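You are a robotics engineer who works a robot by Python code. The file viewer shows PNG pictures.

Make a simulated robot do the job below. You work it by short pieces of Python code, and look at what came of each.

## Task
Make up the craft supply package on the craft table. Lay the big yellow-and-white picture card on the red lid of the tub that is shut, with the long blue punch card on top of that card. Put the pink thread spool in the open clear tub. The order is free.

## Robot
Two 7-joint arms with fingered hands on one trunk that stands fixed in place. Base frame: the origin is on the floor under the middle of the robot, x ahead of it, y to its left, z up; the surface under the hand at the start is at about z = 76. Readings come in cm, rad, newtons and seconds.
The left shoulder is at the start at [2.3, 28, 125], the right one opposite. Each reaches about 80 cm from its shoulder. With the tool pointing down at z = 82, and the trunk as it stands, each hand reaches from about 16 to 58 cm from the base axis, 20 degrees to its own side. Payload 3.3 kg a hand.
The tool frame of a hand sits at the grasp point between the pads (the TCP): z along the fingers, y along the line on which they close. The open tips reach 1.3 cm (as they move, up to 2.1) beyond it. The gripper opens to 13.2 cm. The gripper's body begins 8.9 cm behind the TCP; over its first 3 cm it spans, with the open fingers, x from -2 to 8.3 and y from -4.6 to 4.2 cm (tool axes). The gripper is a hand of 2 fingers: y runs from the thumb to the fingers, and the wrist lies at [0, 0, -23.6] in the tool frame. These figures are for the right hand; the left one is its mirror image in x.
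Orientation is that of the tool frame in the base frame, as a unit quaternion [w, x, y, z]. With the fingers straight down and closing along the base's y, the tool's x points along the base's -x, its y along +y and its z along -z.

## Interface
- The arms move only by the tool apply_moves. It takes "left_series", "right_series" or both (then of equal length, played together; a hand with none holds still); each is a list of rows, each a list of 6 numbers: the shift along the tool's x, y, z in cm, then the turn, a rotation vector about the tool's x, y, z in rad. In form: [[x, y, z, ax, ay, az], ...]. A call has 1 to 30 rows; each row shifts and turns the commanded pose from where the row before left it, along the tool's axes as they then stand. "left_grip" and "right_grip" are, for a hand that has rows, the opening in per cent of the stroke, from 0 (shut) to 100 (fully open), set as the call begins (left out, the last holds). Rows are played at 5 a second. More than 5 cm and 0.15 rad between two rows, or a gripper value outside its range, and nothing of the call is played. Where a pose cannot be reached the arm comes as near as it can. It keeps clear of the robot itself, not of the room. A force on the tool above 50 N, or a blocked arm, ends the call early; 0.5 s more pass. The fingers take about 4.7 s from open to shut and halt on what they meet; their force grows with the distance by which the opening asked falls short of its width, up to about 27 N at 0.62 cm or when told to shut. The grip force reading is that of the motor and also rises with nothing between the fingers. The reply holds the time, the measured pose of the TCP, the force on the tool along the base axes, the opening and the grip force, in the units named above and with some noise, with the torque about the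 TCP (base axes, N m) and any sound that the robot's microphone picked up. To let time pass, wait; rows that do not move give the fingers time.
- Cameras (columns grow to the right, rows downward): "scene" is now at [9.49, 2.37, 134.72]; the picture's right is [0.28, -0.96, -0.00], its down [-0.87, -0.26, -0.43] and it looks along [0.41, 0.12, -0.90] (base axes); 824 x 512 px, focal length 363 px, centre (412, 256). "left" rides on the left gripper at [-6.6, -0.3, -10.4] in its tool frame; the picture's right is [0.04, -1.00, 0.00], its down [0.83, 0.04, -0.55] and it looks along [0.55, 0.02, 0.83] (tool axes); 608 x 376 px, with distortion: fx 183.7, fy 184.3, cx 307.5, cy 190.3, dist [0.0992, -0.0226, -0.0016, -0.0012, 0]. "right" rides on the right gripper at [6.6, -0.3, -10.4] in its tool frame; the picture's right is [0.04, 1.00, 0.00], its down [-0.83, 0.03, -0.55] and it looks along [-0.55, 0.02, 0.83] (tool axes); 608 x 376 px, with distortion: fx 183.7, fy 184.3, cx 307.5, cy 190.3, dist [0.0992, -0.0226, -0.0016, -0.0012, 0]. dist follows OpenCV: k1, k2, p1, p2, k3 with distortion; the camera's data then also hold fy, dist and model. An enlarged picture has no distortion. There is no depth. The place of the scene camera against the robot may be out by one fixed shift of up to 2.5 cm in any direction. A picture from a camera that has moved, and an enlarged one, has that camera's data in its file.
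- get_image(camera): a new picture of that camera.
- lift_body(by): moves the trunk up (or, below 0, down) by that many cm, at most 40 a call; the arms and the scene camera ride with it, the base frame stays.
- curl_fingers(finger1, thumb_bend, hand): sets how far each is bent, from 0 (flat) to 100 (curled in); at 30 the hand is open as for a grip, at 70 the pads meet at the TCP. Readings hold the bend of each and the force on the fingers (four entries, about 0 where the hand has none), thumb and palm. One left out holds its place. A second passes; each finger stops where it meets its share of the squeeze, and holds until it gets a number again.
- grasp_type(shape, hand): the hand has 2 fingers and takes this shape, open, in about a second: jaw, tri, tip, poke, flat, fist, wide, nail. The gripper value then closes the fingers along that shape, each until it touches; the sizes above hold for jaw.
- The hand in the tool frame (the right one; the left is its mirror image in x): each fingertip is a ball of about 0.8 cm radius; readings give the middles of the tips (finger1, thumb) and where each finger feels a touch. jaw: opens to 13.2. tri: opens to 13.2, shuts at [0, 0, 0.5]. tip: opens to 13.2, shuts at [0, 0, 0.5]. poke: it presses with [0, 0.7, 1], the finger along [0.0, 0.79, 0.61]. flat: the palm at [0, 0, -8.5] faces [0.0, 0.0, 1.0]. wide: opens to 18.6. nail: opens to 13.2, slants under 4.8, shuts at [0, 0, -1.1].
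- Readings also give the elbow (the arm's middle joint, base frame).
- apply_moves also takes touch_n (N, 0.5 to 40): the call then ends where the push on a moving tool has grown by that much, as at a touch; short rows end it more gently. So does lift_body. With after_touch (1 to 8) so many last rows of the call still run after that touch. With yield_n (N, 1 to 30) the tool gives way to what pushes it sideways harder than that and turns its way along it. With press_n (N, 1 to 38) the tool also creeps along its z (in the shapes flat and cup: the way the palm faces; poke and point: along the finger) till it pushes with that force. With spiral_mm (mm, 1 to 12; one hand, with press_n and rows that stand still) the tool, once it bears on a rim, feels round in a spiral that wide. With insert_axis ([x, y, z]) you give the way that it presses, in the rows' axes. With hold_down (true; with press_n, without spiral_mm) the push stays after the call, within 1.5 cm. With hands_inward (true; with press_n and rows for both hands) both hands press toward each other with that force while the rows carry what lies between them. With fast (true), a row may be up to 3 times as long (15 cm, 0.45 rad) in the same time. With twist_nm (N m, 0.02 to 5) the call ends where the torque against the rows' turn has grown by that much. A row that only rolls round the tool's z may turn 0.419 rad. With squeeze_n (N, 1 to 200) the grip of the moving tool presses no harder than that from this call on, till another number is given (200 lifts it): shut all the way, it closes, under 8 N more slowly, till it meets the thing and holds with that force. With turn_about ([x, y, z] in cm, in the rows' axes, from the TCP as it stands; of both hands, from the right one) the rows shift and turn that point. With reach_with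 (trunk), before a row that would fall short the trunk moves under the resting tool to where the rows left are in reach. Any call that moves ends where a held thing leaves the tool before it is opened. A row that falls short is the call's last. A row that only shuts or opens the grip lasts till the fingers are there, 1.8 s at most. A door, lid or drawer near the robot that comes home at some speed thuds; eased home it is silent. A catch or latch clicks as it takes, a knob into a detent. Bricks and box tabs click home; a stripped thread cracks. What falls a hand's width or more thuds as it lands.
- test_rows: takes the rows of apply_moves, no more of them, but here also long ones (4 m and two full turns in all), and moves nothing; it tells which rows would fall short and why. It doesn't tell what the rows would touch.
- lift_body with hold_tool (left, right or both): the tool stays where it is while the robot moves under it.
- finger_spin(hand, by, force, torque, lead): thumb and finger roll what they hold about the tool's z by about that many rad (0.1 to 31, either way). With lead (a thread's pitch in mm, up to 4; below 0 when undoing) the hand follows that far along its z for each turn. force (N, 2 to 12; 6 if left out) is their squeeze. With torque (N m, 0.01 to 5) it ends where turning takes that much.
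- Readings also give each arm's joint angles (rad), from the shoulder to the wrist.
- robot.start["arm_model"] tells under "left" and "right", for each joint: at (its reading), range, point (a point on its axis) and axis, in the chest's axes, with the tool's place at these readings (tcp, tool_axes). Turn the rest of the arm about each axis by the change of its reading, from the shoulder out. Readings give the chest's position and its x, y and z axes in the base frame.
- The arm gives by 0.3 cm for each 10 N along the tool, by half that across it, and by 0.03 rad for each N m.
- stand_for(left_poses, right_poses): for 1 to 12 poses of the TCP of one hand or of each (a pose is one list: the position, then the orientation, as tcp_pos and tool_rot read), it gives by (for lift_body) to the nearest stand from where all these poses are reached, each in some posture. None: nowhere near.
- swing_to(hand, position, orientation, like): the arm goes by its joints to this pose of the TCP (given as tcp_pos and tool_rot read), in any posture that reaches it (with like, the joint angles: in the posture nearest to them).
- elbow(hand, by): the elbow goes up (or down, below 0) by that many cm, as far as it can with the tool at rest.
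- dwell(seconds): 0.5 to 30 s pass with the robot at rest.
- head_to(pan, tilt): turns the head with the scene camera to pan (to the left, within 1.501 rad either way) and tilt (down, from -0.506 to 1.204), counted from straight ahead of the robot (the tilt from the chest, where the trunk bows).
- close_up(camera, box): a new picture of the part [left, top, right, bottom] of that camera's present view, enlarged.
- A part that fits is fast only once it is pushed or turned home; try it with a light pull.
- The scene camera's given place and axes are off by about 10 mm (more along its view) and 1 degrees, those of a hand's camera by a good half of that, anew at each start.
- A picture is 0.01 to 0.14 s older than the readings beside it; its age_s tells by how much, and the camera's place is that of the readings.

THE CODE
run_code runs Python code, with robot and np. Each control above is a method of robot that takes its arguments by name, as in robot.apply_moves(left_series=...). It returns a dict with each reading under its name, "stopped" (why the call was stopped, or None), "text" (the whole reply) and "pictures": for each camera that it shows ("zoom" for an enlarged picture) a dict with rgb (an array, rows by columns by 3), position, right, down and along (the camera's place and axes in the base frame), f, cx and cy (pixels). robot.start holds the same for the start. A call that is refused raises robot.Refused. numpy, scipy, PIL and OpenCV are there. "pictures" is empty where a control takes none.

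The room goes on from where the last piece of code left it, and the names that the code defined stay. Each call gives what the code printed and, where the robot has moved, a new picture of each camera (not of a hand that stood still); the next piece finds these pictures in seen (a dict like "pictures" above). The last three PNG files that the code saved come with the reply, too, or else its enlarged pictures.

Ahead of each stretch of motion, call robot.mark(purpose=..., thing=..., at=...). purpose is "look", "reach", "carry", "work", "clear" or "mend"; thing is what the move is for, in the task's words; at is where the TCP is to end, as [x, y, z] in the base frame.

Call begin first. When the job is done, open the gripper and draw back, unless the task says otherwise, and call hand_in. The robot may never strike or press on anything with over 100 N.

Request:
begin()

```text
The code runs in /workdir/runs/start0.
clock: 0.0
left_tcp_pos: [44.46, 35.31, 118.14]
left_tool_rot: [-0.001, 0.0, 1.0, 0.0]
left_force: [0.5, -0.6, -0.4]
left_wrist_torque: [-0.01, 0.0, -0.03]
left_opening: 13.19
left_finger_force: 0.1
left_shape: jaw
left_bend: [30.0, 30.0]
left_finger forces: [0.0, 0.0, 0.1, 0.0, 0.1, 0.0]
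left_fingertips: [[0.05, 7.37, 0.48], [0.0, -7.49, 0.45]]
left_joint angles: [2.457, 0.323, -2.538, 1.15, -1.459, 0.965, -2.679]
left_elbow: [22.17, 35.49, 144.88]
right_tcp_pos: [34.03, -6.44, 106.6]
right_tool_rot: [-0.001, 0.0, 1.0, -0.001]
right_force: [0.7, -0.8, 0.9]
right_wrist_torque: [0.01, -0.02, 0.0]
right_opening: 13.19
right_finger_force: 0.0
right_shape: jaw
right_bend: [30.0, 30.0]
right_finger forces: [0.1, 0.0, 0.0, 0.1, 0.0, 0.0]
right_fingertips: [[-0.08, 7.36, 0.53], [-0.06, -7.45, 0.48]]
right_joint angles: [2.039, 0.049, -1.646, 1.693, -1.461, 0.442, 1.651]
right_elbow: [28.61, -26.06, 137.57]
trunk travel left (down, up): [-53.1, 23.0]
chest position: [0.73, 0.16, 124.94]
chest axes: [[0.9998, -0.0002, -0.0175], [0.0002, 1.0, -0.001], [0.0175, 0.001, 0.9998]]
head pan, tilt: [0.286, 1.126]
at 0 s; pictures: scene, right, left
```

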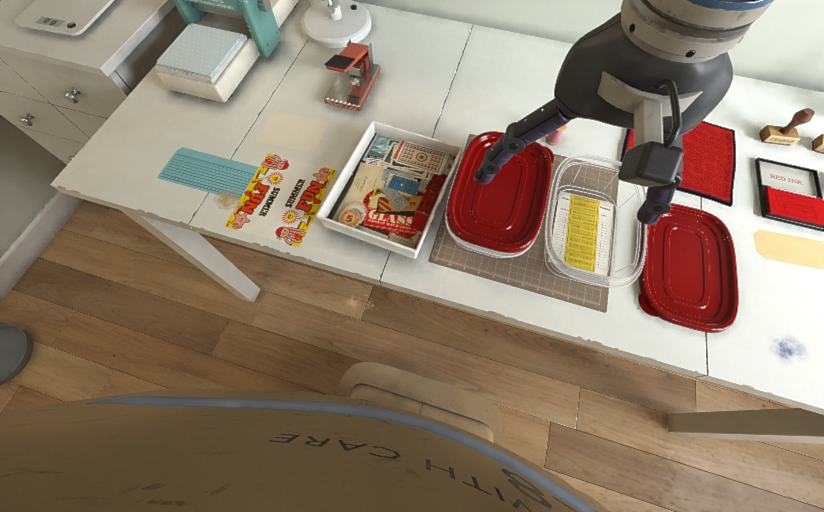

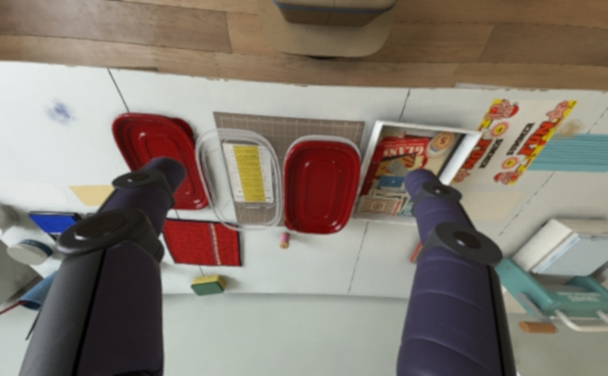

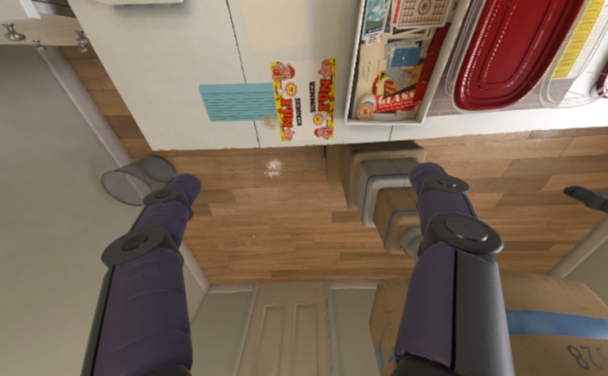

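```python
from PIL import Image
import json
print(robot.start.keys())
print(robot.start["arm_model"])
for k,v in robot.start["pictures"].items():
    print(k,{a:b for a,b in v.items() if a!='rgb'})
z1=robot.close_up(camera="scene",box=[140,120,360,260])
z2=robot.close_up(camera="left",box=[185,45,355,155])
z3=robot.close_up(camera="scene",box=[420,100,680,300])
for i,z in enumerate([z1,z2,z3]):
    p=z["pictures"]["zoom"]
    print({a:b for a,b in p.items() if a!='rgb'}, p['rgb'].shape)
    Image.fromarray(p['rgb']).save(f"z{i}.png")
```

```text
dict_keys(['stopped', 'text', 'clock', 'left_tcp_pos', 'left_tool_rot', 'left_force', 'left_wrist_torque', 'left_opening', 'left_finger_force', 'left_shape', 'left_bend', 'left_finger forces', 'left_fingertips', 'left_joint angles', 'left_elbow', 'right_tcp_pos', 'right_tool_rot', 'right_force', 'right_wrist_torque', 'right_opening', 'right_finger_force', 'right_shape', 'right_bend', 'right_finger forces', 'right_fingertips', 'right_joint angles', 'right_elbow', 'trunk travel left (down, up)', 'chest position', 'chest axes', 'head pan, tilt', 'pictures', 'arm_model'])
{'left': {'at': [2.45707, 0.32289, -2.53788, 1.15052, -1.45979, 0.96482, -2.67943], 'range': [[-1.15192, 2.96706], [-0.40143, 2.56563], [-2.56563, 2.56563], [0.03491, 2.51327], [-1.46608, 1.46608], [-2.00713, 2.00713], [-3.00197, 3.00197]], 'point': [[1.5, 21.28, 0.11], [1.5, 27.89, 0.12], [6.72, 30.66, 6.56], [21.01, 35.59, 20.52], [40.12, 29.86, 21.98], [42.8, 35.07, 18.01], [42.91, 35.08, 12.51]], 'axis': [[0.0, -1.0, -0.001], [-0.7772, -0.0007, 0.6292], [-0.5967, -0.3166, -0.7374], [0.2769, 0.7812, -0.5595], [-0.2375, -0.5085, -0.8276], [-0.8947, 0.4464, -0.0175], [-0.0202, -0.0014, 0.9998]], 'slides': [False, False, False, False, False, False, False], 'tcp': [43.28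, 35.1, -5.62], 'tool_axes': [[-0.9998, 0.0005, -0.0202], [0.0005, 1.0, 0.0014], [0.0202, 0.0014, -0.9998]]}, 'right': {'at': [2.03785, 0.04922, -1.64672, 1.69227, -1.46136, 0.44087, 1.65038], 'range': [[-1.15192, 2.96706], [-0.40143, 2.56563], [-2.56563, 2.56563], [0.03491, 2.51327], [-1.46608, 1.46608], [-2.00713, 2.00713], [-3.00197, 3.00197]], 'point': [[1.51, -21.55, 0.07], [1.51, -28.15, 0.06], [9.28, -28.59, 4.02], [27.65, -26.78, 13.13], [29.57, -6.88, 12.43], [32.71, -6.64, 6.09], [32.82, -6.64, 0.59]], 'axis': [[0.0, -1.0, -0.001], [0.4537, 0.0009, -0.8912], [0.8901, -0.0496, 0.4531], [-0.4491, 0.0748, 0.8904], [0.893, 0.0715, 0.4444], [-0.0793, 0.9969, -0.0011], [0.0197, 0.0005, -0.9998]], 'slides': [False, False, False, False, False, False, False], 'tcp': [33.17, -6.63, -17.54], 'tool_axes': [[-0.9998, 0.0003, -0.0197], [0.0003, 1.0, 0.0005], [0.0197, 0.0005, -0.9998]]}}
scene {'position': array([  9.49,   2.37, 134.72]), 'right': array([ 2.829e-01, -9.592e-01, -1.000e-04]), 'down': array([-0.8675, -0.2558, -0.4266]), 'along': array([ 0.4092,  0.1208, -0.9044]), 'f': 363.0, 'cx': 412.0, 'cy': 256.0, 'age_s': 0.031}
right {'position': array([ 27.3 ,  -6.64, 117.  ]), 'right': array([-0.0401,  0.9992, -0.0027]), 'down': array([0.833 , 0.0349, 0.5522]), 'along': array([ 0.5518,  0.02  , -0.8337]), 'f': 183.7, 'cx': 307.5, 'cy': 190.3, 'fy': 184.3, 'dist': array([ 0.0992, -0.0226, -0.0016, -0.0012,  0.    ]), 'model': 'radial', 'age_s': 0.045}
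left {'position': array([ 51.02,  35.07, 128.65]), 'right': array([-4.140e-02, -9.991e-01, -8.000e-04]), 'down': array([-0.8312,  0.0341,  0.555 ]), 'along': array([-0.5545,  0.0237, -0.8319]), 'f': 183.7, 'cx': 307.5, 'cy': 190.3, 'fy': 184.3, 'dist': array([ 0.0992, -0.0226, -0.0016, -0.0012,  0.    ]), 'model': 'radial', 'age_s': 0.052}
{'position': array([  9.49,   2.37, 134.72]), 'right': array([ 2.829e-01, -9.592e-01, -1.000e-04]), 'down': array([-0.8675, -0.2558, -0.4266]), 'along': array([ 0.4092,  0.1208, -0.9044]), 'f': 1327.6, 'cx': 1004.5, 'cy': 497.4, 'age_s': 0.031} (512, 824, 3)
{'position': array([ 51.02,  35.07, 128.65]), 'right': array([-4.140e-02, -9.991e-01, -8.000e-04]), 'down': array([-0.8312,  0.0341,  0.555 ]), 'along': array([-0.5545,  0.0237, -0.8319]), 'f': 669.3, 'cx': 432.1, 'cy': 500.0, 'age_s': 0.052} (378, 608, 3)
{'position': array([  9.49,   2.37, 134.72]), 'right': array([ 2.829e-01, -9.592e-01, -1.000e-04]), 'down': array([-0.8675, -0.2558, -0.4266]), 'along': array([ 0.4092,  0.1208, -0.9044]), 'f': 929.3, 'cx': 58.7, 'cy': 399.4, 'age_s': 0.031} (512, 824, 3)
at 0 s; pictures: z0.png, z1.png, z2.png
```

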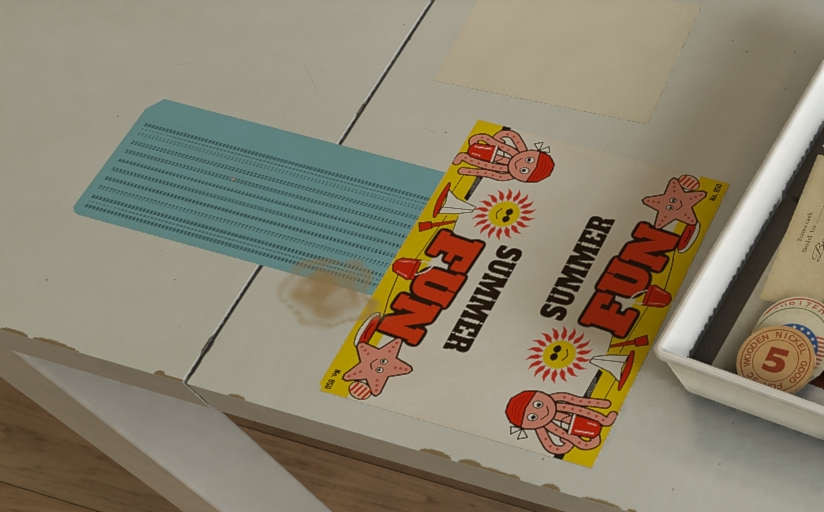

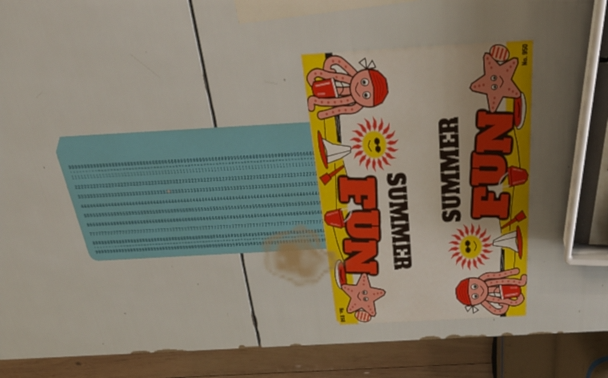

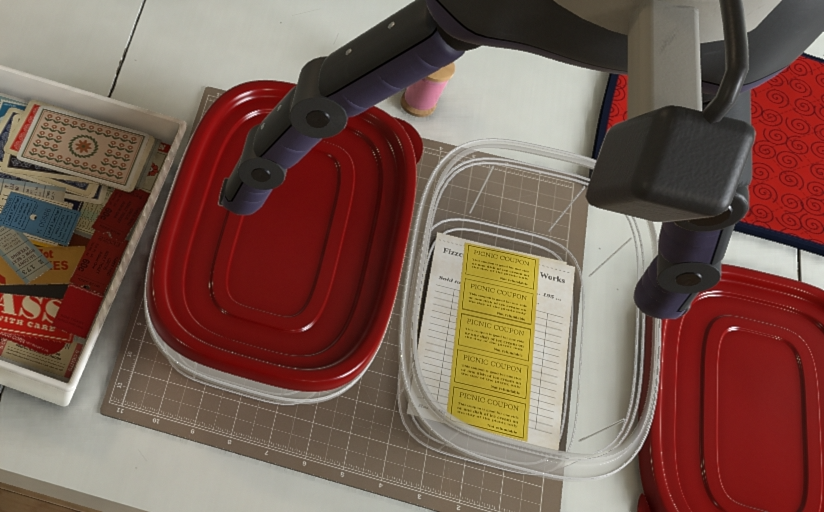

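```python
import cv2
from scipy.spatial.transform import Rotation as Rot
np.set_printoptions(precision=2,suppress=True)
def ray(p,u,v):
    if 'dist' in p and p.get('dist') is not None:
        K=np.array([[p['f'],0,p['cx']],[0,p.get('fy',p['f']),p['cy']],[0,0,1]])
        x,y=cv2.undistortPoints(np.array([[[u,v]]],float),K,np.array(p['dist']))[0,0]
    else:
        x=(u-p['cx'])/p['f'];y=(v-p['cy'])/p.get('fy',p['f'])
    d=np.array(p['along'])+x*np.array(p['right'])+y*np.array(p['down'])
    return np.array(p['position'],float),d/np.linalg.norm(d)
def onz(p,u,v,z):
    o,d=ray(p,u,v);return o+d*(z-o[2])/d[2]
def tri(*obs):
    A=np.zeros((3,3));b=np.zeros(3);R=[]
    for p,u,v in obs:
        o,d=ray(p,u,v);M=np.eye(3)-np.outer(d,d);A+=M;b+=M@o;R.append((o,M))
    x=np.linalg.solve(A,b)
    return x,[round(float(np.linalg.norm(M@(x-o))),2) for o,M in R]
def proj(p,X):
    d=np.array(X,float)-p['position'];x=d@p['right']/(d@p['along']);y=d@p['down']/(d@p['along'])
    if p.get('dist') is not None:
        k1,k2,p1,p2,k3=p['dist'];r2=x*x+y*y;s=1+k1*r2+k2*r2*r2+k3*r2**3
        x,y=x*s+2*p1*x*y+p2*(r2+2*x*x),y*s+p1*(r2+2*y*y)+2*p2*x*y
    return np.array([p['cx']+p['f']*x,p['cy']+p.get('fy',p['f'])*y])
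def zoom(cam,box,name):
    p=robot.close_up(camera=cam,box=box)["pictures"]["zoom"];Image.fromarray(p['rgb']).save(name+".png");return p
Z1,Z2,Z3=[z["pictures"]["zoom"] for z in (z1,z2,z3)]
for n,a,b in [("pic far left",(478,120),(302,54)),("pic far right",(729,183),(533,41)),("pic near right",(592,467),(526,316)),("pic near left",(319,390),(336,323)),("blue nl",(74,212),(91,260)),("blue fl",(165,99),(60,137))]:
    print(n,tri((Z1,*a),(Z2,*b)),onz(Z1,*a,76),onz(Z2,*b,76))
Z4=zoom("right",[240,190,340,260],"a")
Z5=zoom("right",[180,100,400,260],"b")
Z6=zoom("scene",[520,105,600,160],"c")
```

```text
pic far left (array([50.69, 44.4 , 76.18]), [1.03, 1.03]) [50.25 45.41 76.  ] [51.35 43.62 76.  ]
pic far right (array([50.74, 29.36, 76.19]), [1.04, 1.04]) [50.13 30.18 76.  ] [51.42 28.54 76.  ]
pic near right (array([32.53, 29.23, 76.13]), [1.17, 1.17]) [31.88 30.25 76.  ] [33.28 28.34 76.  ]
pic near left (array([32.54, 44.44, 75.84]), [1.06, 1.06]) [31.99 45.36 76.  ] [33.33 43.58 76.  ]
blue nl (array([38.44, 62.49, 76.08]), [0.91, 0.91]) [38.21 63.65 76.  ] [39.   61.67 76.  ]
blue fl (array([46.74, 61.88, 76.24]), [0.93, 0.93]) [46.6  63.19 76.  ] [47.27 61.14 76.  ]
at 0 s; pictures: a.png, b.png, c.png
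```

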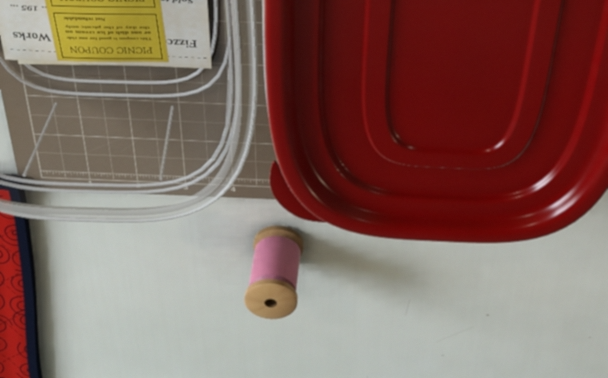

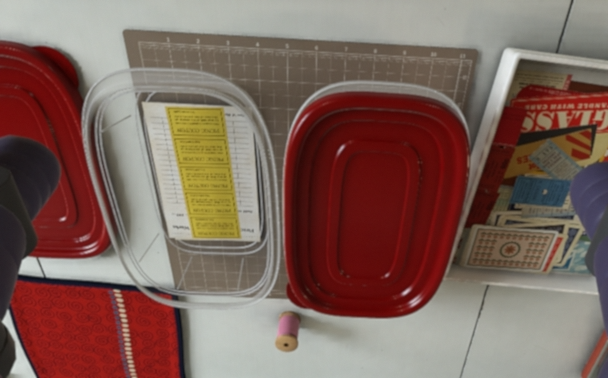

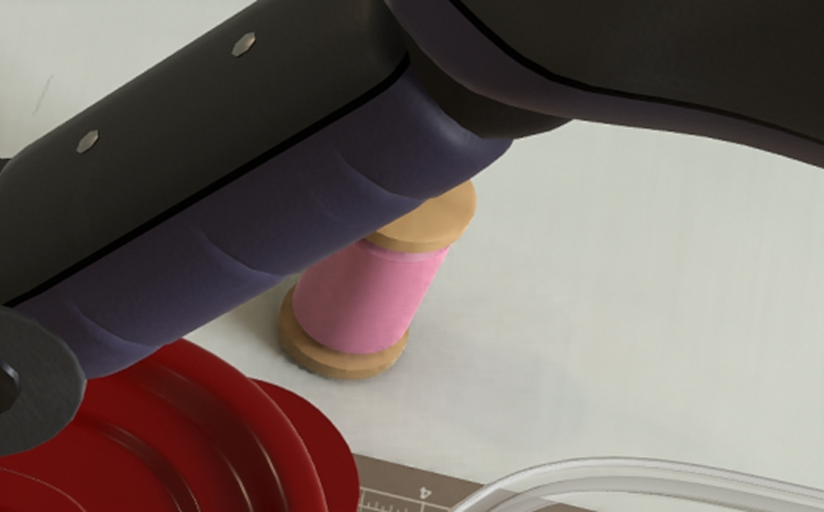

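```python
Z7=zoom("right",[440,80,608,195],"a")
Z8=zoom("left",[330,0,608,150],"b")
Z9=zoom("scene",[300,110,660,334],"c")
```

```text
at 0 s; pictures: a.png, b.png, c.png
```

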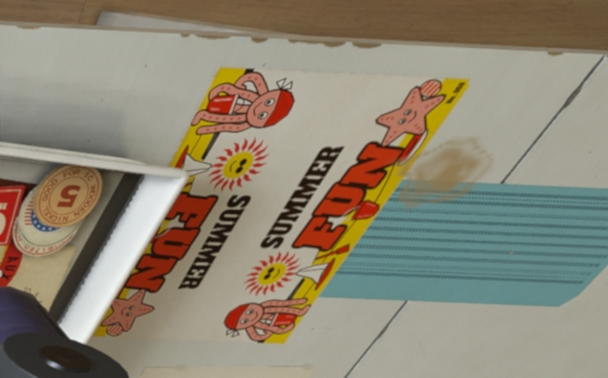

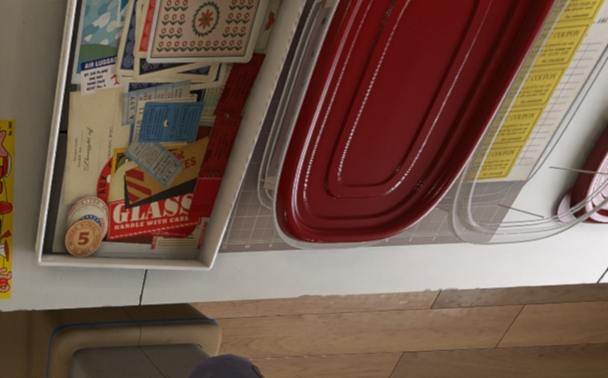

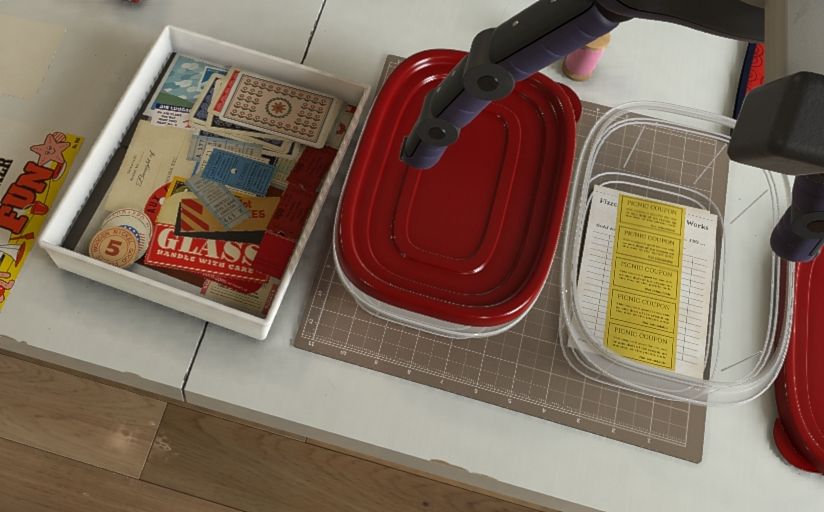

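```python
from scipy.optimize import least_squares
camof={id(Z1):0,id(Z3):0,id(Z6):0,id(Z9):0,id(Z2):1,id(Z8):1,id(Z4):2,id(Z5):2,id(Z7):2}
F={
'pfl':[(Z1,478,120),(Z2,302,54),(Z7,284,343)],
'pfr':[(Z1,729,183),(Z2,533,41)],
'pnr':[(Z1,592,467),(Z2,526,316),(Z7,220,68)],
'pnl':[(Z1,319,390),(Z2,336,323),(Z7,470,79)],
'bnl':[(Z1,74,212),(Z2,91,260)],
'seam':[(Z1,186,381),(Z2,259,345),(Z7,604,55)],
'coin':[(Z9,113,247),(Z8,83,238),(Z7,69,193)],
'matl':[(Z9,292,345),(Z5,477,49)],
'matr':[(Z9,701,462),(Z5,123,30)],
'pc':[(Z9,277,107),(Z8,206,18),(Z5,511,249)],
'cfl':[(Z3,467,243),(Z5,240,240)],
'cfr':[(Z3,538,257),(Z5,192,238)],
'cnr':[(Z3,528,440),(Z5,163,104),(Z8,507,178)],
}
def adj(p,c):
    q=dict(p);R=Rot.from_rotvec(c[3:]).as_matrix()
    q['position']=p['position']+c[:3]
    for k in('right','down','along'):q[k]=R@p[k]
    return q
names=list(F)
x0=np.concatenate([np.zeros(18)]+[tri(*F[n])[0] for n in names])
flat=['pfl','pfr','pnr','pnl','bnl','seam']
def res(x):
    C=x[:18].reshape(3,6);P=x[18:].reshape(-1,3);r=[]
    for n,X in zip(names,P):
        for p,u,v in F[n]:
            r+=list((proj(adj(p,C[camof[id(p)]]),X)-[u,v])/1.5)
    r+=list(C[0,:3]/1.5)+list(C[0,3:]/0.012)
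    for i in(1,2): r+=list(C[i,:3]/0.4)+list(C[i,3:]/0.007)
    zs=np.array([P[names.index(n),2] for n in flat]+[P[names.index(n),2]-0.2 for n in('matl','matr')])
    r+=list((zs-zs.mean())/0.05)+[(zs.mean()-76)/0.5]
    r+=list((proj(adj(Z3,C[0]),[34.1,0.92,106.07])-[243,195])/6)+list((proj(adj(Z3,C[0]),[34.1,-13.89,106.12])-[660,297])/6)
    return np.array(r)
s=least_squares(res,x0);C=s.x[:18].reshape(3,6);print(np.round(C,3).tolist(),s.cost)
print(res(s.x))
for n,X in zip(names,s.x[18:].reshape(-1,3)):print(n,X)
A=lambda p:adj(p,C[camof[id(p)]])
zt=s.x[18:].reshape(-1,3)[:6,2].mean()
print('edge',[onz(A(Z2),*uv,zt) for uv in[(0,360),(300,345),(600,332)]],[onz(A(Z8),*uv,zt) for uv in[(140,305),(600,283)]])
print('blue',[onz(A(Z2),*uv,zt) for uv in[(91,260),(57,152),(60,137),(309,122),(326,249)]])
print('spool top',tri((A(Z4),271,302),(A(Z6),415,200)),'base',onz(A(Z6),343,325,zt+.2),onz(A(Z4),279,243,zt+.2))
```

```text
[[1.526, -0.833, 0.026, -0.005, 0.003, 0.007], [-0.336, 0.281, -0.148, 0.003, 0.004, -0.007], [0.742, 0.61, -0.323, 0.0, 0.003, 0.001]] 15.268502456204944
[ 0.05 -0.03 -0.6  -0.11 -0.6  -0.81 -0.19  0.43  0.07 -0.39  0.05 -0.18
 -0.47 -0.42 -0.31 -0.61 -0.08 -0.66  0.9   0.44  0.37  0.08 -0.33  0.27
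  0.29 -0.65  0.12 -0.05  0.    0.59  0.08  0.31 -0.16  0.74 -0.16  0.63
 -0.12  0.87  0.99  0.06  1.11 -0.01 -0.17 -0.35 -0.31 -0.28  0.07 -0.23
 -0.16  0.15 -0.22  0.02 -0.34 -0.57 -0.71 -0.73  0.4   0.13  0.67  0.01
  0.24  0.83  0.58  1.27  0.    0.34  1.02 -0.56  0.02 -0.44  0.28  0.55
 -0.84  0.7  -0.37  0.43  0.62 -1.03  1.86  1.53 -0.81  0.03  0.37  0.17
  0.37  0.13  0.23 -0.51  0.1  -0.15 -0.12 -0.04  0.59  0.68  0.06 -1.52
 -0.79]
pfl [50.86 44.05 76.31]
pfr [50.84 29.03 76.3 ]
pnr [32.85 29.01 76.3 ]
pnl [32.88 43.99 76.27]
bnl [38.77 61.98 76.3 ]
seam [31.34 50.61 76.28]
coin [39.84 21.75 78.77]
matl [36.97  6.17 76.49]
matr [ 36.65 -24.56  76.49]
pc [57.15 13.41 78.6 ]
cfl [ 60.94 -17.34  73.48]
cfr [ 59.36 -22.05  75.68]
cnr [ 43.24 -22.17  76.67]
edge [array([31.15, 72.24, 76.29]), array([31.26, 47.25, 76.29]), array([31.2 , 22.98, 76.29])] [array([31.27, 13.15, 76.29]), array([ 31.4 , -40.77,  76.29])]
blue [array([38.7 , 62.04, 76.29]), array([46.02, 61.97, 76.29]), array([46.92, 61.43, 76.29]), array([46.99, 44.12, 76.29]), array([38.64, 44.1 , 76.29])]
spool top (array([ 67.8 , -10.65,  83.43]), [0.07, 0.07]) base [ 71.15 -11.15  76.49] [ 71.18 -11.07  76.49]
at 0 s; pictures: none, as the robot has not moved
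```

```python
ZL=zoom("left",[420,0,608,118],"a");camof[id(ZL)]=1
ZR=zoom("right",[235,130,415,242],"b");camof[id(ZR)]=2
ZS=zoom("scene",[390,122,620,265],"c");camof[id(ZS)]=0
```

```text
at 0 s; pictures: a.png, b.png, c.png
```

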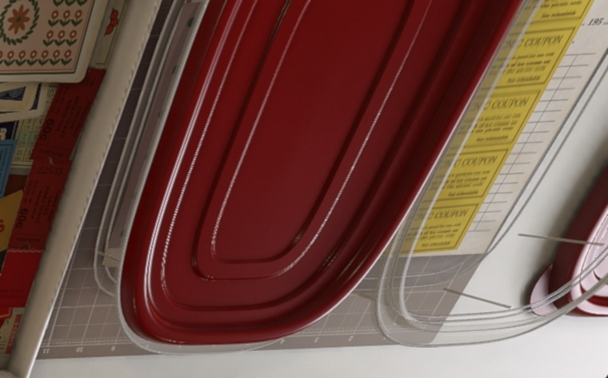

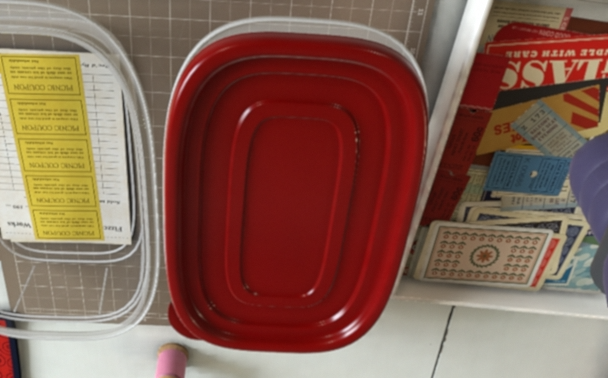

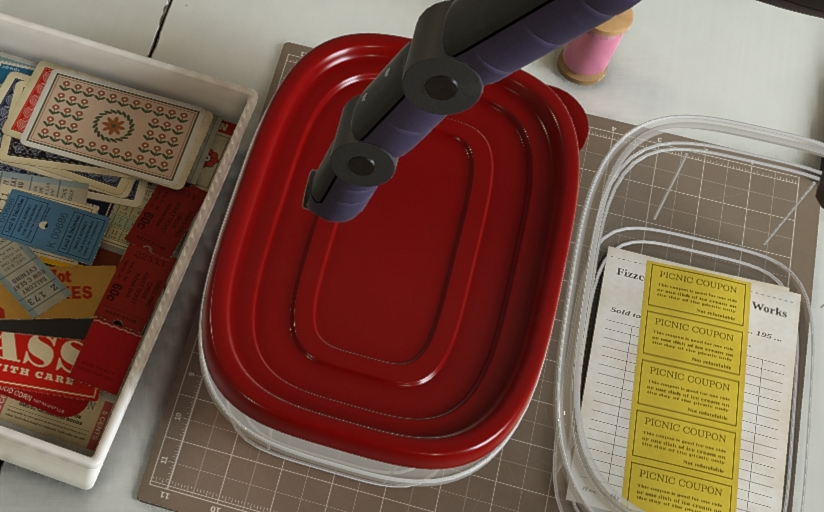

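```python
def rect(p,z,xr,yr,s=20):
    xs=np.arange(xr[1],xr[0],-1/s);ys=np.arange(yr[1],yr[0],-1/s)
    X,Y=np.meshgrid(xs,ys,indexing='ij');d=np.stack([X,Y,np.full_like(X,z)],-1)-p['position']
    w=d@p['along'];x=d@p['right']/w;y=d@p['down']/w
    if p.get('dist') is not None:
        k1,k2,p1,p2,k3=p['dist'];r2=x*x+y*y;ss=1+k1*r2+k2*r2*r2
        x,y=x*ss+2*p1*x*y+p2*(r2+2*x*x),y*ss+p1*(r2+2*y*y)+2*p2*x*y
    u=p['cx']+p['f']*x;v=p['cy']+p.get('fy',p['f'])*y
    u[w<=0]=-1
    im=cv2.remap(np.ascontiguousarray(p['rgb']),u.astype(np.float32),v.astype(np.float32),cv2.INTER_CUBIC)
    for gx in range(int(np.ceil(xr[0]/5))*5,int(xr[1]),5):
        r=int((xr[1]-gx)*s);cv2.line(im,(0,r),(12,r),(0,255,0),1);cv2.putText(im,str(gx),(14,r+4),0,0.4,(0,160,0),1)
        for gy in range(int(np.ceil(yr[0]/5))*5,int(yr[1]),5):
            c=int((yr[1]-gy)*s);cv2.drawMarker(im,(c,r),(0,255,0),cv2.MARKER_CROSS,5,1)
    for gy in range(int(np.ceil(yr[0]/5))*5,int(yr[1]),5):
        c=int((yr[1]-gy)*s);cv2.putText(im,str(gy),(c-8,12),0,0.4,(0,160,0),1)
    return im
for z in (81,82,83,84,85):
    print(z,'left edge',onz(A(ZL),160,140,z),onz(A(ZR),421,180,z),onz(A(ZS),217,250,z))
    print('  inner nl',onz(A(ZL),200,272,z),onz(A(ZR),349,112,z),onz(A(ZS),302,350,z))
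    print('  right edge',onz(A(ZL),430,170,z),onz(A(ZR),166,200,z),onz(A(ZS),563,280,z))
    print('  near',onz(A(ZL),210,344,z),onz(A(ZR),300,31,z),onz(A(ZS),340,453,z),'far',onz(A(ZR),280,352,z))
Image.fromarray(np.hstack([rect(A(p),83,(34,70),(-16,12),15) for p in(ZL,ZR,ZS)])).save('a.png')
```

```text
81 left edge [50.84  4.42 81.  ] [49.23  6.31 81.  ] [49.12  5.65 81.  ]
  inner nl [43.43 -1.11 81.  ] [44.52  0.89 81.  ] [44.72  0.34 81.  ]
  right edge [ 48.5  -12.79  81.  ] [ 51.55 -10.67  81.  ] [ 52.37 -11.08  81.  ]
  near [38.74 -3.8  81.  ] [39.55 -2.59 81.  ] [39.86 -2.54 81.  ] far [65.84 -1.91 81.  ]
82 left edge [50.84  5.07 82.  ] [48.64  5.97 82.  ] [48.41  5.58 82.  ]
  inner nl [43.58 -0.34 82.  ] [44.06  0.7  82.  ] [44.1   0.36 82.  ]
  right edge [ 48.55 -11.77  82.  ] [ 50.89 -10.54  82.  ] [ 51.6  -10.85  82.  ]
  near [38.99 -2.97 82.  ] [39.23 -2.69 82.  ] [39.32 -2.47 82.  ] far [64.78 -2.02 82.  ]
83 left edge [50.83  5.72 83.  ] [48.04  5.62 83.  ] [47.7  5.5 83. ]
  inner nl [43.73  0.43 83.  ] [43.59  0.51 83.  ] [43.47  0.39 83.  ]
  right edge [ 48.59 -10.76  83.  ] [ 50.23 -10.41  83.  ] [ 50.84 -10.61  83.  ]
  near [39.24 -2.15 83.  ] [38.91 -2.79 83.  ] [38.79 -2.39 83.  ] far [63.72 -2.14 83.  ]
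84 left edge [50.83  6.37 84.  ] [47.45  5.28 84.  ] [47.    5.42 84.  ]
  inner nl [43.89  1.2  84.  ] [43.13  0.31 84.  ] [42.84  0.41 84.  ]
  right edge [48.64 -9.75 84.  ] [ 49.57 -10.28  84.  ] [ 50.07 -10.38  84.  ]
  near [39.5  -1.33 84.  ] [38.59 -2.88 84.  ] [38.25 -2.32 84.  ] far [62.66 -2.25 84.  ]
85 left edge [50.83  7.02 85.  ] [46.86  4.93 85.  ] [46.29  5.35 85.  ]
  inner nl [44.04  1.96 85.  ] [42.67  0.12 85.  ] [42.22  0.43 85.  ]
  right edge [48.68 -8.73 85.  ] [ 48.91 -10.15  85.  ] [ 49.3  -10.14  85.  ]
  near [39.75 -0.5  85.  ] [38.26 -2.98 85.  ] [37.71 -2.24 85.  ] far [61.6  -2.37 85.  ]
at 0 s; pictures: a.png
```

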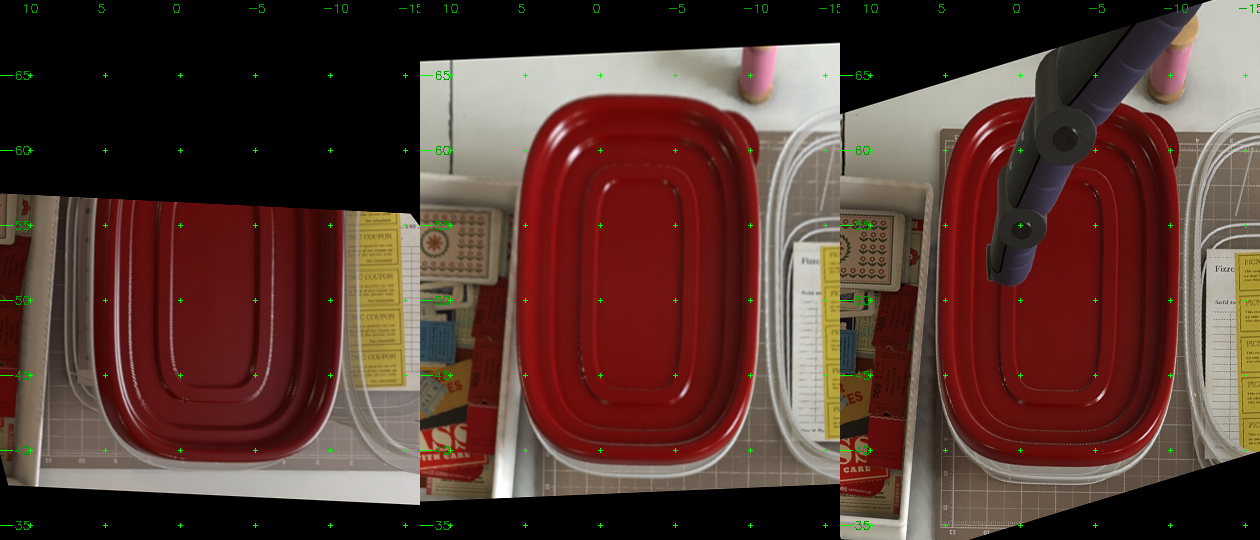

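```python
def Rq(q): return Rot.from_quat([q[1],q[2],q[3],q[0]]).as_matrix()
def qR(R): 
    q=Rot.from_matrix(R).as_quat();return [float(q[3]),float(q[0]),float(q[1]),float(q[2])]
def Rv(yaw,tilt,up=1):
    # closing line in the vertical plane; up=1 finger1 on top
    y,t=np.radians(yaw),np.radians(tilt)
    z=np.array([np.cos(t)*np.cos(y),np.cos(t)*np.sin(y),-np.sin(t)])
    yy=up*np.array([np.sin(t)*np.cos(y),np.sin(t)*np.sin(y),np.cos(t)])
    return np.column_stack([np.cross(yy,z),yy,z])
def Rh(yaw,tilt,s=1):
    # closing line level; s=1 tool y to the left
    y,t=np.radians(yaw),np.radians(tilt)
    z=np.array([np.cos(t)*np.cos(y),np.cos(t)*np.sin(y),-np.sin(t)])
    yy=s*np.array([-np.sin(y),np.cos(y),0])
    return np.column_stack([np.cross(yy,z),yy,z])
def pose(p,R): return [float(a) for a in p]+qR(R)
r=robot.stand_for(right_poses=[pose([71.2,-11.1,79],Rh(10,45))]);print(r)
for t in(35,40,45,50,60,75):
    print('spool',t,[robot.stand_for(right_poses=[pose([71.2,-11.1,79],Rh(y,t))]).get('by') for y in(0,15,30)])
for t in(45,60,75,90):
    print('tub',t,[robot.stand_for(right_poses=[pose([52,-19.4,80],Rh(y,t))]).get('by') for y in(0,15,30)])
for up in(1,-1):
    print('up',up)
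    print(' pick',[(y,robot.stand_for(left_poses=[pose([28.3,36.5,76.4],Rv(y,0,up))]).get('by')) for y in(-75,-60,-45,-30,-15,0,15,30)])
    print(' pickb',[(y,robot.stand_for(left_poses=[pose([29.3,44.5,76.4],Rv(y,0,up))]).get('by')) for y in(-30,0,15,30,45,60)])
    print(' place',[(y,robot.stand_for(left_poses=[pose([37,-2,84],Rv(y,0,up))]).get('by')) for y in(-90,-75,-60,-45,-30,-15,0)])
```

```text
{'stopped': None, 'text': 'by: -40.0', 'by': -40.0, 'pictures': {}}
spool 35 [-40.0, -40.0, -40.0]
spool 40 [-40.0, -40.0, -40.0]
spool 45 [-40.0, -40.0, -40.0]
spool 50 [-40.0, -40.0, -40.0]
spool 60 [None, None, None]
spool 75 [None, None, None]
tub 45 [0.0, 0.0, 0.0]
tub 60 [-10.0, -10.0, -10.0]
tub 75 [-20.0, -10.0, -20.0]
tub 90 [-30.0, -30.0, -30.0]
up 1
 pick [(-75, -30.0), (-60, -20.0), (-45, -20.0), (-30, -10.0), (-15, -10.0), (0, -10.0), (15, -10.0), (30, -10.0)]
 pickb [(-30, -20.0), (0, -10.0), (15, -10.0), (30, -10.0), (45, -10.0), (60, -10.0)]
 place [(-90, -20.0), (-75, -10.0), (-60, -10.0), (-45, -10.0), (-30, -10.0), (-15, None), (0, None)]
up -1
 pick [(-75, -30.0), (-60, -20.0), (-45, -20.0), (-30, -10.0), (-15, -10.0), (0, -10.0), (15, -10.0), (30, -10.0)]
 pickb [(-30, -20.0), (0, -10.0), (15, -10.0), (30, -10.0), (45, -10.0), (60, -10.0)]
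 place [(-90, -20.0), (-75, -10.0), (-60, -10.0), (-45, -10.0), (-30, -10.0), (-15, None), (0, None)]
at 0 s; pictures: scene
```

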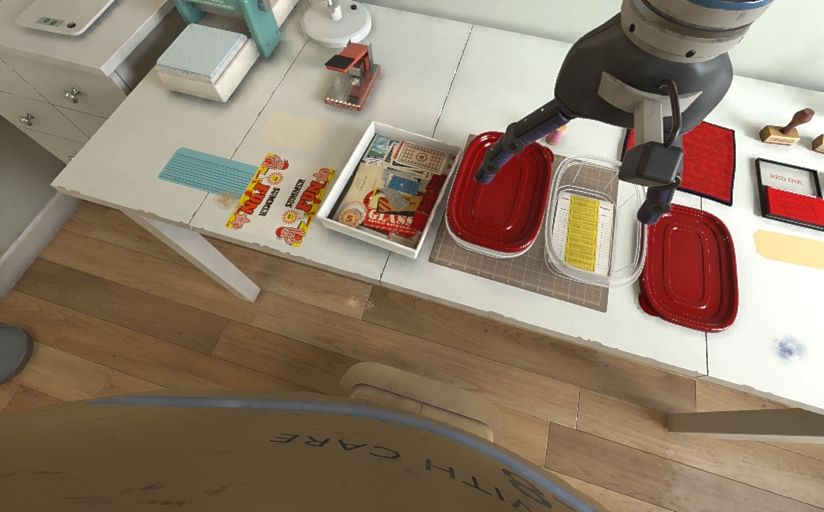

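```python
AM=robot.start["arm_model"]
CH0=np.array(robot.start["chest position"]);CA0=np.array(robot.start["chest axes"]).T
def fk(h,q,ch=CH0,ca=CA0):
    m=AM[h];R=np.eye(3);t=np.zeros(3);pts=[];axs=[]
    for i in range(7):
        a=np.array(m['axis'][i]);a=a/np.linalg.norm(a);p=np.array(m['point'][i])
        pts.append(ch+ca@(R@p+t));axs.append(ca@R@a)
        Ri=cv2.Rodrigues(a*(q[i]-m['at'][i]))[0]
        t=R@(p-Ri@p)+t;R=R@Ri
    return ch+ca@(R@np.array(m['tcp'])+t),ca@R@np.array(m['tool_axes']).T,np.array(pts),np.array(axs)
def ik(h,p,R,q0,ch,it=60,marg=0.02):
    lo,hi=np.array(AM[h]['range']).T;lo=lo+marg;hi=hi-marg;q=np.clip(np.array(q0,float),lo,hi)
    for k in range(it):
        P,Rr,pts,axs=fk(h,q,ch)
        e=np.r_[p-P,20*Rot.from_matrix(R@Rr.T).as_rotvec()]
        if np.linalg.norm(e)<0.02:break
        J=np.vstack([np.cross(axs,P-pts).T,20*axs.T]);fr=np.ones(7)
        for _ in range(3):
            Jf=J*fr;dq=Jf.T@np.linalg.solve(Jf@Jf.T+2*np.eye(6),e)
            bad=((q<=lo+1e-6)&(dq<0))|((q>=hi-1e-6)&(dq>0))
            if not bad.any():break
            fr[bad]=0
        dq*=min(1,0.3/(np.abs(dq).max()+1e-9));q=np.clip(q+dq,lo,hi)
    return q,float(np.linalg.norm(e)),pts
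for h in('left','right'):
    P,R,pts,_=fk(h,robot.start[h+'_joint angles']);print(P,robot.start[h+'_tcp_pos']);print(pts)
q0=robot.start['right_joint angles']
for by in(-20,-25,-30,-35):
    for t in(35,40,45,50):
        q,e,pts=ik('right',np.array([71.0,-11.1,79.3]),Rh(12,t),q0,CH0+[0,0,by],150)
        print(by,t,round(e,2),q,pts[3],pts[5])
```

```text
[ 43.93  35.24 118.53] [44.46, 35.31, 118.14]
[[  2.24  21.44 125.  ]
 [  2.24  28.05 125.01]
 [  7.57  30.83 131.35]
 [ 22.1   35.77 145.05]
 [ 41.24  30.05 146.19]
 [ 43.85  35.25 142.17]
 [ 43.87  35.25 136.67]]
[ 33.55  -6.47 106.87] [34.03, -6.44, 106.6]
[[  2.24 -21.39 125.01]
 [  2.24 -27.99 125.  ]
 [ 10.07 -28.43 128.83]
 [ 28.58 -26.61 137.64]
 [ 30.47  -6.7  136.9 ]
 [ 33.51  -6.46 130.51]
 [ 33.52  -6.47 125.  ]]
-20 35 0.0 [ 1.62  0.06 -2.15  0.85 -0.41 -0.25  0.72] [ 31.48 -27.43 104.37] [ 52.07 -15.12  92.86]
-20 40 0.02 [ 1.62  0.   -2.13  0.71 -0.51 -0.11  0.7 ] [ 31.39 -25.64 104.52] [ 53.28 -14.87  94.49]
-20 45 0.01 [ 1.6  -0.12 -2.16  0.44 -0.59  0.11  0.66] [ 30.88 -22.19 103.73] [ 54.65 -14.58  96.01]
-20 50 0.5 [ 1.57 -0.23 -2.55  0.25 -0.5   0.45  0.93] [ 30.18 -19.74 102.35] [ 55.53 -14.51  97.19]
-25 35 0.01 [ 1.72  0.09 -2.09  0.93 -0.5  -0.23  0.73] [ 31.37 -28.26 102.62] [ 52.06 -15.12  92.86]
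-25 40 0.01 [ 1.73  0.03 -2.09  0.78 -0.6  -0.08  0.71] [ 31.31 -26.28 102.78] [ 53.29 -14.86  94.49]
-25 45 0.01 [ 1.71 -0.09 -2.13  0.52 -0.68  0.13  0.67] [ 30.97 -22.95 102.17] [ 54.65 -14.58  96.01]
-25 50 0.28 [ 1.68 -0.24 -2.55  0.26 -0.56  0.53  0.93] [ 30.26 -19.61 100.3 ] [ 55.8  -14.4   97.26]
-30 35 0.0 [ 1.82  0.1  -2.05  0.95 -0.6  -0.19  0.74] [ 30.96 -28.47 100.51] [ 52.07 -15.12  92.86]
-30 40 0.01 [ 1.82  0.02 -2.05  0.78 -0.68 -0.03  0.71] [ 30.89 -26.21 100.62] [ 53.29 -14.86  94.49]
-30 45 0.02 [ 1.8  -0.11 -2.12  0.48 -0.75  0.21  0.66] [ 30.54 -22.34  99.75] [ 54.64 -14.58  96.01]
-30 50 0.39 [ 1.78 -0.24 -2.55  0.28 -0.6   0.6   0.93] [ 30.09 -19.62  98.14] [ 55.66 -14.46  97.17]
-35 35 0.0 [ 1.91  0.09 -2.01  0.91 -0.68 -0.11  0.74] [ 30.34 -28.1   98.12] [ 52.07 -15.12  92.86]
-35 40 0.01 [ 1.91 -0.   -2.04  0.71 -0.76  0.07  0.7 ] [ 30.24 -25.35  98.05] [ 53.29 -14.86  94.49]
-35 45 0.02 [ 1.86 -0.2  -2.27  0.31 -0.78  0.43  0.7 ] [ 29.73 -20.03  96.03] [ 54.64 -14.58  96.01]
-35 50 0.88 [ 1.91 -0.21 -2.55  0.39 -0.6   0.63  0.97] [ 29.66 -19.02  94.83] [ 55.11 -14.66  96.91]
at 0 s; pictures: none, as the robot has not moved
```

```python
S=dict(robot.start)
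def cur(h): return np.array(S[h+'_tcp_pos'],float),Rq(S[h+'_tool_rot'])
def rows_of(poses,start):
    p,R=start;rows=[]
    for P,Q in poses:
        rows.append([float(a) for a in np.r_[R.T@(np.array(P)-p),Rot.from_matrix(R.T@Q).as_rotvec()]]);p,R=np.array(P,float),Q
    return rows
for dz in(20,24,28):
  for t in(38,43):
    r=robot.test_rows(right_series=rows_of([([60,-13,92+dz],Rh(12,t)),([71.0,-11.1,79.3+dz],Rh(12,t))],cur('right')));print(dz,t,r['text'])
print(r.keys())
ch=CH0+[0,0,-24]
rng=np.random.default_rng(0)
def sols(h,p,R,ch,n=25):
    lo,hi=np.array(AM[h]['range']).T;out=[]
    for i in range(n):
        q,e,pts=ik(h,np.array(p,float),R,rng.uniform(lo,hi),ch,80)
        if e<0.05: out.append((q,pts))
    return sorted(out,key=lambda a:a[0][2])
for nm,p,R in[('pick',[28.3,36.5,76.4],Rv(-45,0,1)),('place',[37,-2,84],Rv(-45,0,1)),('pickb',[29.3,44.5,76.4],Rv(30,0,1)),('drag',[38,36.5,77.4],Rv(-45,60,1))]:
    print(nm)
    for q,pts in sols('left',p,R,ch): print('  ',q,pts[3],pts[5])
```

```text
20 38 every row is in reach
right fingertips at the last pose, as now bent (base frame): [[69.8, -3.9, 99.2], [72.8, -18.3, 99.2]]
20 43 every row is in reach
right fingertips at the last pose, as now bent (base frame): [[69.7, -3.9, 99.1], [72.8, -18.3, 99.1]]
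24 38 every row is in reach
right fingertips at the last pose, as now bent (base frame): [[69.7, -3.9, 103.2], [72.8, -18.4, 103.2]]
24 43 every row is in reach
right fingertips at the last pose, as now bent (base frame): [[69.7, -3.9, 103.1], [72.8, -18.4, 103.1]]
28 38 every row is in reach
right fingertips at the last pose, as now bent (base frame): [[69.7, -3.9, 107.2], [72.8, -18.4, 107.2]]
28 43 every row is in reach
right fingertips at the last pose, as now bent (base frame): [[69.7, -3.9, 107.1], [72.8, -18.4, 107.1]]
dict_keys(['stopped', 'text', 'every row is in reach', 'right fingertips at the last pose, as now bent (base frame)', 'pictures'])
pick
   [ 1.08  1.55 -2.55  1.85  1.22  0.7   1.18] [ 3.12 57.12 97.83] [11.59 53.21 76.41]
   [ 2.23  2.37 -2.55  1.92 -0.52  0.84  0.6 ] [-12.13  49.52  87.27] [11.59 53.21 76.42]
   [ 2.23  2.37 -2.55  1.92 -0.52  0.84  0.6 ] [-12.13  49.51  87.26] [11.59 53.21 76.41]
   [ 2.43  2.53 -2.4   1.89 -0.95  0.77  0.46] [-11.35  46.31  82.62] [11.59 53.22 76.41]
   [ 2.43  2.54 -2.39  1.89 -0.97  0.77  0.45] [-11.29  46.18  82.45] [11.58 53.22 76.42]
   [-0.63  1.55 -0.8   1.86  1.17  0.72  1.17] [ 2.3  57.13 97.82] [11.59 53.22 76.4 ]
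   [-1.13  1.53 -0.27  1.86  1.13  0.73  1.16] [ 1.72 57.13 97.78] [11.6  53.22 76.39]
   [-0.47  0.45  0.94  1.82 -1.41  0.63  0.33] [-8.03 42.85 77.94] [11.59 53.21 76.41]
   [-0.45  0.44  0.95  1.82 -1.45  0.62  0.32] [-7.67 42.59 77.62] [11.59 53.22 76.41]
place
   [ 1.08  0.38 -2.17  2.28  1.3  -0.63  0.37] [25.91 36.81 86.21] [20.29 14.72 84.01]
   [ 1.06  0.4  -2.13  2.28  1.27 -0.63  0.36] [25.53 37.13 85.8 ] [20.29 14.71 84.01]
   [ 1.03  0.42 -2.09  2.28  1.22 -0.62  0.36] [24.93 37.57 85.18] [20.29 14.71 84.01]
   [ 0.65  0.5  -1.6   2.29  0.79 -0.58  0.31] [18.2  39.66 79.4 ] [20.29 14.71 84.01]
   [ 0.64  0.51 -1.58  2.29  0.77 -0.58  0.3 ] [17.94 39.67 79.21] [20.29 14.72 84.01]
   [-0.07  0.14 -0.61  2.3  -0.19 -0.56  0.17] [ 2.09 30.41 71.84] [20.29 14.71 84.01]
   [-0.12  0.07 -0.54  2.3  -0.29 -0.56  0.15] [ 0.9  28.62 71.78] [20.29 14.72 84.01]
   [-0.21 -0.12 -0.35  2.29 -0.55 -0.57  0.11] [-1.48 23.57 72.33] [20.29 14.72 84.01]
   [-0.25 -0.27 -0.21  2.29 -0.75 -0.58  0.09] [-2.48 19.58 73.4 ] [20.29 14.72 84.01]
pickb
   [-0.6   0.65 -0.66  2.39  1.41 -0.04  0.05] [-9.8  44.33 79.88] [ 8.83 32.69 76.41]
   [-0.64  0.61 -0.59  2.39  1.34 -0.03  0.05] [-10.9   43.36  79.81] [ 8.83 32.68 76.41]
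   [-0.81  0.04  0.03  2.39  0.53 -0.02  0.04] [-17.1   29.2   79.08] [ 8.83 32.69 76.41]
   [-0.73 -0.32  0.37  2.39  0.04 -0.02  0.03] [-14.82  19.81  78.7 ] [ 8.83 32.69 76.41]
   [-0.72 -0.36  0.41  2.39 -0.01 -0.02  0.03] [-14.33  18.94  78.67] [ 8.83 32.69 76.41]
   [-0.71 -0.38  0.44  2.39 -0.05 -0.02  0.03] [-13.97  18.36  78.65] [ 8.83 32.69 76.41]
   [-0.71 -0.38  0.44  2.39 -0.05 -0.02  0.03] [-13.95  18.33  78.65] [ 8.83 32.69 76.41]
   [ 2.55  2.48  2.47  2.39  1.42 -0.04  0.05] [-9.6  44.49 79.89] [ 8.83 32.69 76.41]
   [ 2.51  2.53  2.55  2.39  1.35 -0.03  0.05] [-10.74  43.52  79.83] [ 8.83 32.69 76.41]
drag
   [ 0.81  1.3  -0.47  2.05 -1.45  0.06  1.44] [10.54 55.73 96.43] [29.64 44.86 97.86]
   [-0.46  2.54 -0.37  2.12  0.22  0.24  1.78] [ 15.37  45.27 120.67] [29.65 44.85 97.87]
   [-0.35  2.15 -0.03  2.12 -0.38  0.24  1.64] [ 10.52  52.48 114.81] [29.65 44.85 97.87]
   [-0.35  2.13 -0.01  2.12 -0.41  0.23  1.64] [ 10.33  52.8  114.34] [29.64 44.85 97.87]
   [-0.4   1.94  0.23  2.11 -0.69  0.21  1.58] [  9.24  54.99 110.01] [29.65 44.85 97.87]
   [-0.8   1.76  0.83  2.09 -0.99  0.16  1.52] [  8.97  56.27 104.76] [29.64 44.85 97.87]
   [-0.86  1.75  0.91  2.09 -1.01  0.16  1.52] [  9.    56.32 104.37] [29.65 44.85 97.87]
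   [-0.91  1.74  0.96  2.09 -1.02  0.16  1.51] [  9.02  56.34 104.1 ] [29.65 44.85 97.87]
   [-1.13  1.72  1.22  2.08 -1.08  0.14  1.5 ] [  9.1   56.42 103.06] [29.65 44.85 97.87]
   [2.14 0.01 2.07 2.06 1.37 0.08 2.  ] [ 27.68  30.69 115.21] [29.65 44.85 97.87]
   [2.52 0.34 2.53 2.11 0.66 0.21 1.87] [ 20.14  39.17 121.3 ] [29.65 44.85 97.87]
   [2.53 0.35 2.55 2.11 0.64 0.21 1.86] [ 19.91  39.45 121.35] [29.65 44.85 97.87]
at 0 s; pictures: scene
```

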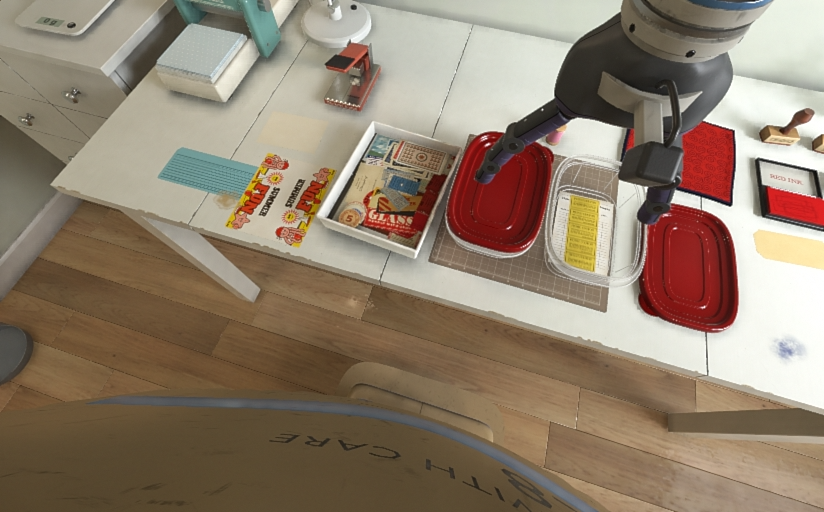

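```python
def Rz(a): return Rot.from_rotvec([0,0,np.radians(a)]).as_matrix()
def ease(s): return s*s*(3-2*s)
p0,R0=cur('right')
for sg in(1,-1):
    P=[(p0+(np.array([62,-13,110.])-p0)*s,Rh(12*s,90-47*s)@Rz(sg*180*s)) for s in np.linspace(0,1,13)[1:]]
    Rg=Rh(12,43,-1)
    P+=[([71,-11.1,99.3],Rg),([68,-12,108],Rg),([54,-19.4,108],Rh(5,43,-1)),([53,-19.4,99.8],Rh(5,43,-1)),([38,-26,116],Rh(5,43,-1))]
    print(sg,robot.test_rows(right_series=rows_of(P,cur('right')))['text'])
p0,R0=cur('left')
for roll in(90,-270):
    # Rv(up=1) = Rh @ Rz(roll)
    print(np.abs(Rh(-20,40)@Rz(roll)-Rv(-20,40,1)).max())
    P=[(p0+(np.array([33,38,91.])-p0)*s,Rh(-20*s,90-50*s)@Rz(roll*s)) for s in np.linspace(0,1,11)[1:]]
    P+=[([27,38,91.],Rv(-20,40)),([28.3,36.5,96.4],Rv(-40,0)),([28.3,34,107],Rv(-40,0)),([33,15,107],Rv(-40,0)),([37,-2,104],Rv(-40,0)),([36,-1,102],Rv(-20,62)),([41,-1,102],Rv(-20,62)),([34,25,108],Rv(-10,55)),([36,52,93],Rv(0,55)),([26,52,93],Rv(0,55)),([29,44.5,96.4],Rv(30,0)),([29,30,108],Rv(-15,0)),([37,0,104],Rv(-60,0))]
    print(roll,robot.test_rows(left_series=rows_of(P,cur('left')))['text'])
```

```text
1 right hand would fall short: row 8, 9, 10, 11, 12, 13, 15, 17 (row 8: joint 5, 7 at its end (1 is at the shoulder); short by 2.5 cm and 0.279 rad; the last pose is in reach with the trunk moved by -10.0 cm; with reach_with the robot looks for a place from which the rows are in reach)
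right fingertips at the last pose, as now bent (base frame): [[38.9, -33.4, 115.8], [37.6, -18.7, 115.8]]
-1 right hand would fall short: row 17 (row 17: joint 3, 4 at its end (1 is at the shoulder); short by 6.7 cm and 0.0 rad; the last pose is in reach with the trunk moved by -10.0 cm; with reach_with the robot looks for a place from which the rows are in reach)
right fingertips at the last pose, as now bent (base frame): [[38.9, -33.4, 115.8], [37.6, -18.7, 115.8]]
2.220446049250313e-16
90 left hand would fall short: row 6, 7, 8, 9, 10, 11, 12, 13, 14, 15, 16, 18, 19, 20, 21, 22, 23 (row 6: joint 3, 7 at its end (1 is at the shoulder); short by 3.0 cm and 0.209 rad; another posture of the arm reaches the last pose; with reach_with the robot looks for a place from which the rows are in reach)
left fingertips at the last pose, as now bent (base frame): [[37.0, -0.5, 111.6], [37.0, -0.5, 96.7]]
2.220446049250313e-16
-270 left hand would fall short: row 14, 15, 16, 17, 18, 19, 20, 21, 22, 23 (row 14: joint 4 at its end (1 is at the shoulder); short by 7.4 cm and 0.0 rad; another posture of the arm reaches the last pose; with reach_with the robot looks for a place from which the rows are in reach)
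left fingertips at the last pose, as now bent (base frame): [[37.0, -0.5, 111.6], [37.0, -0.5, 96.7]]
at 0 s; pictures: scene
```

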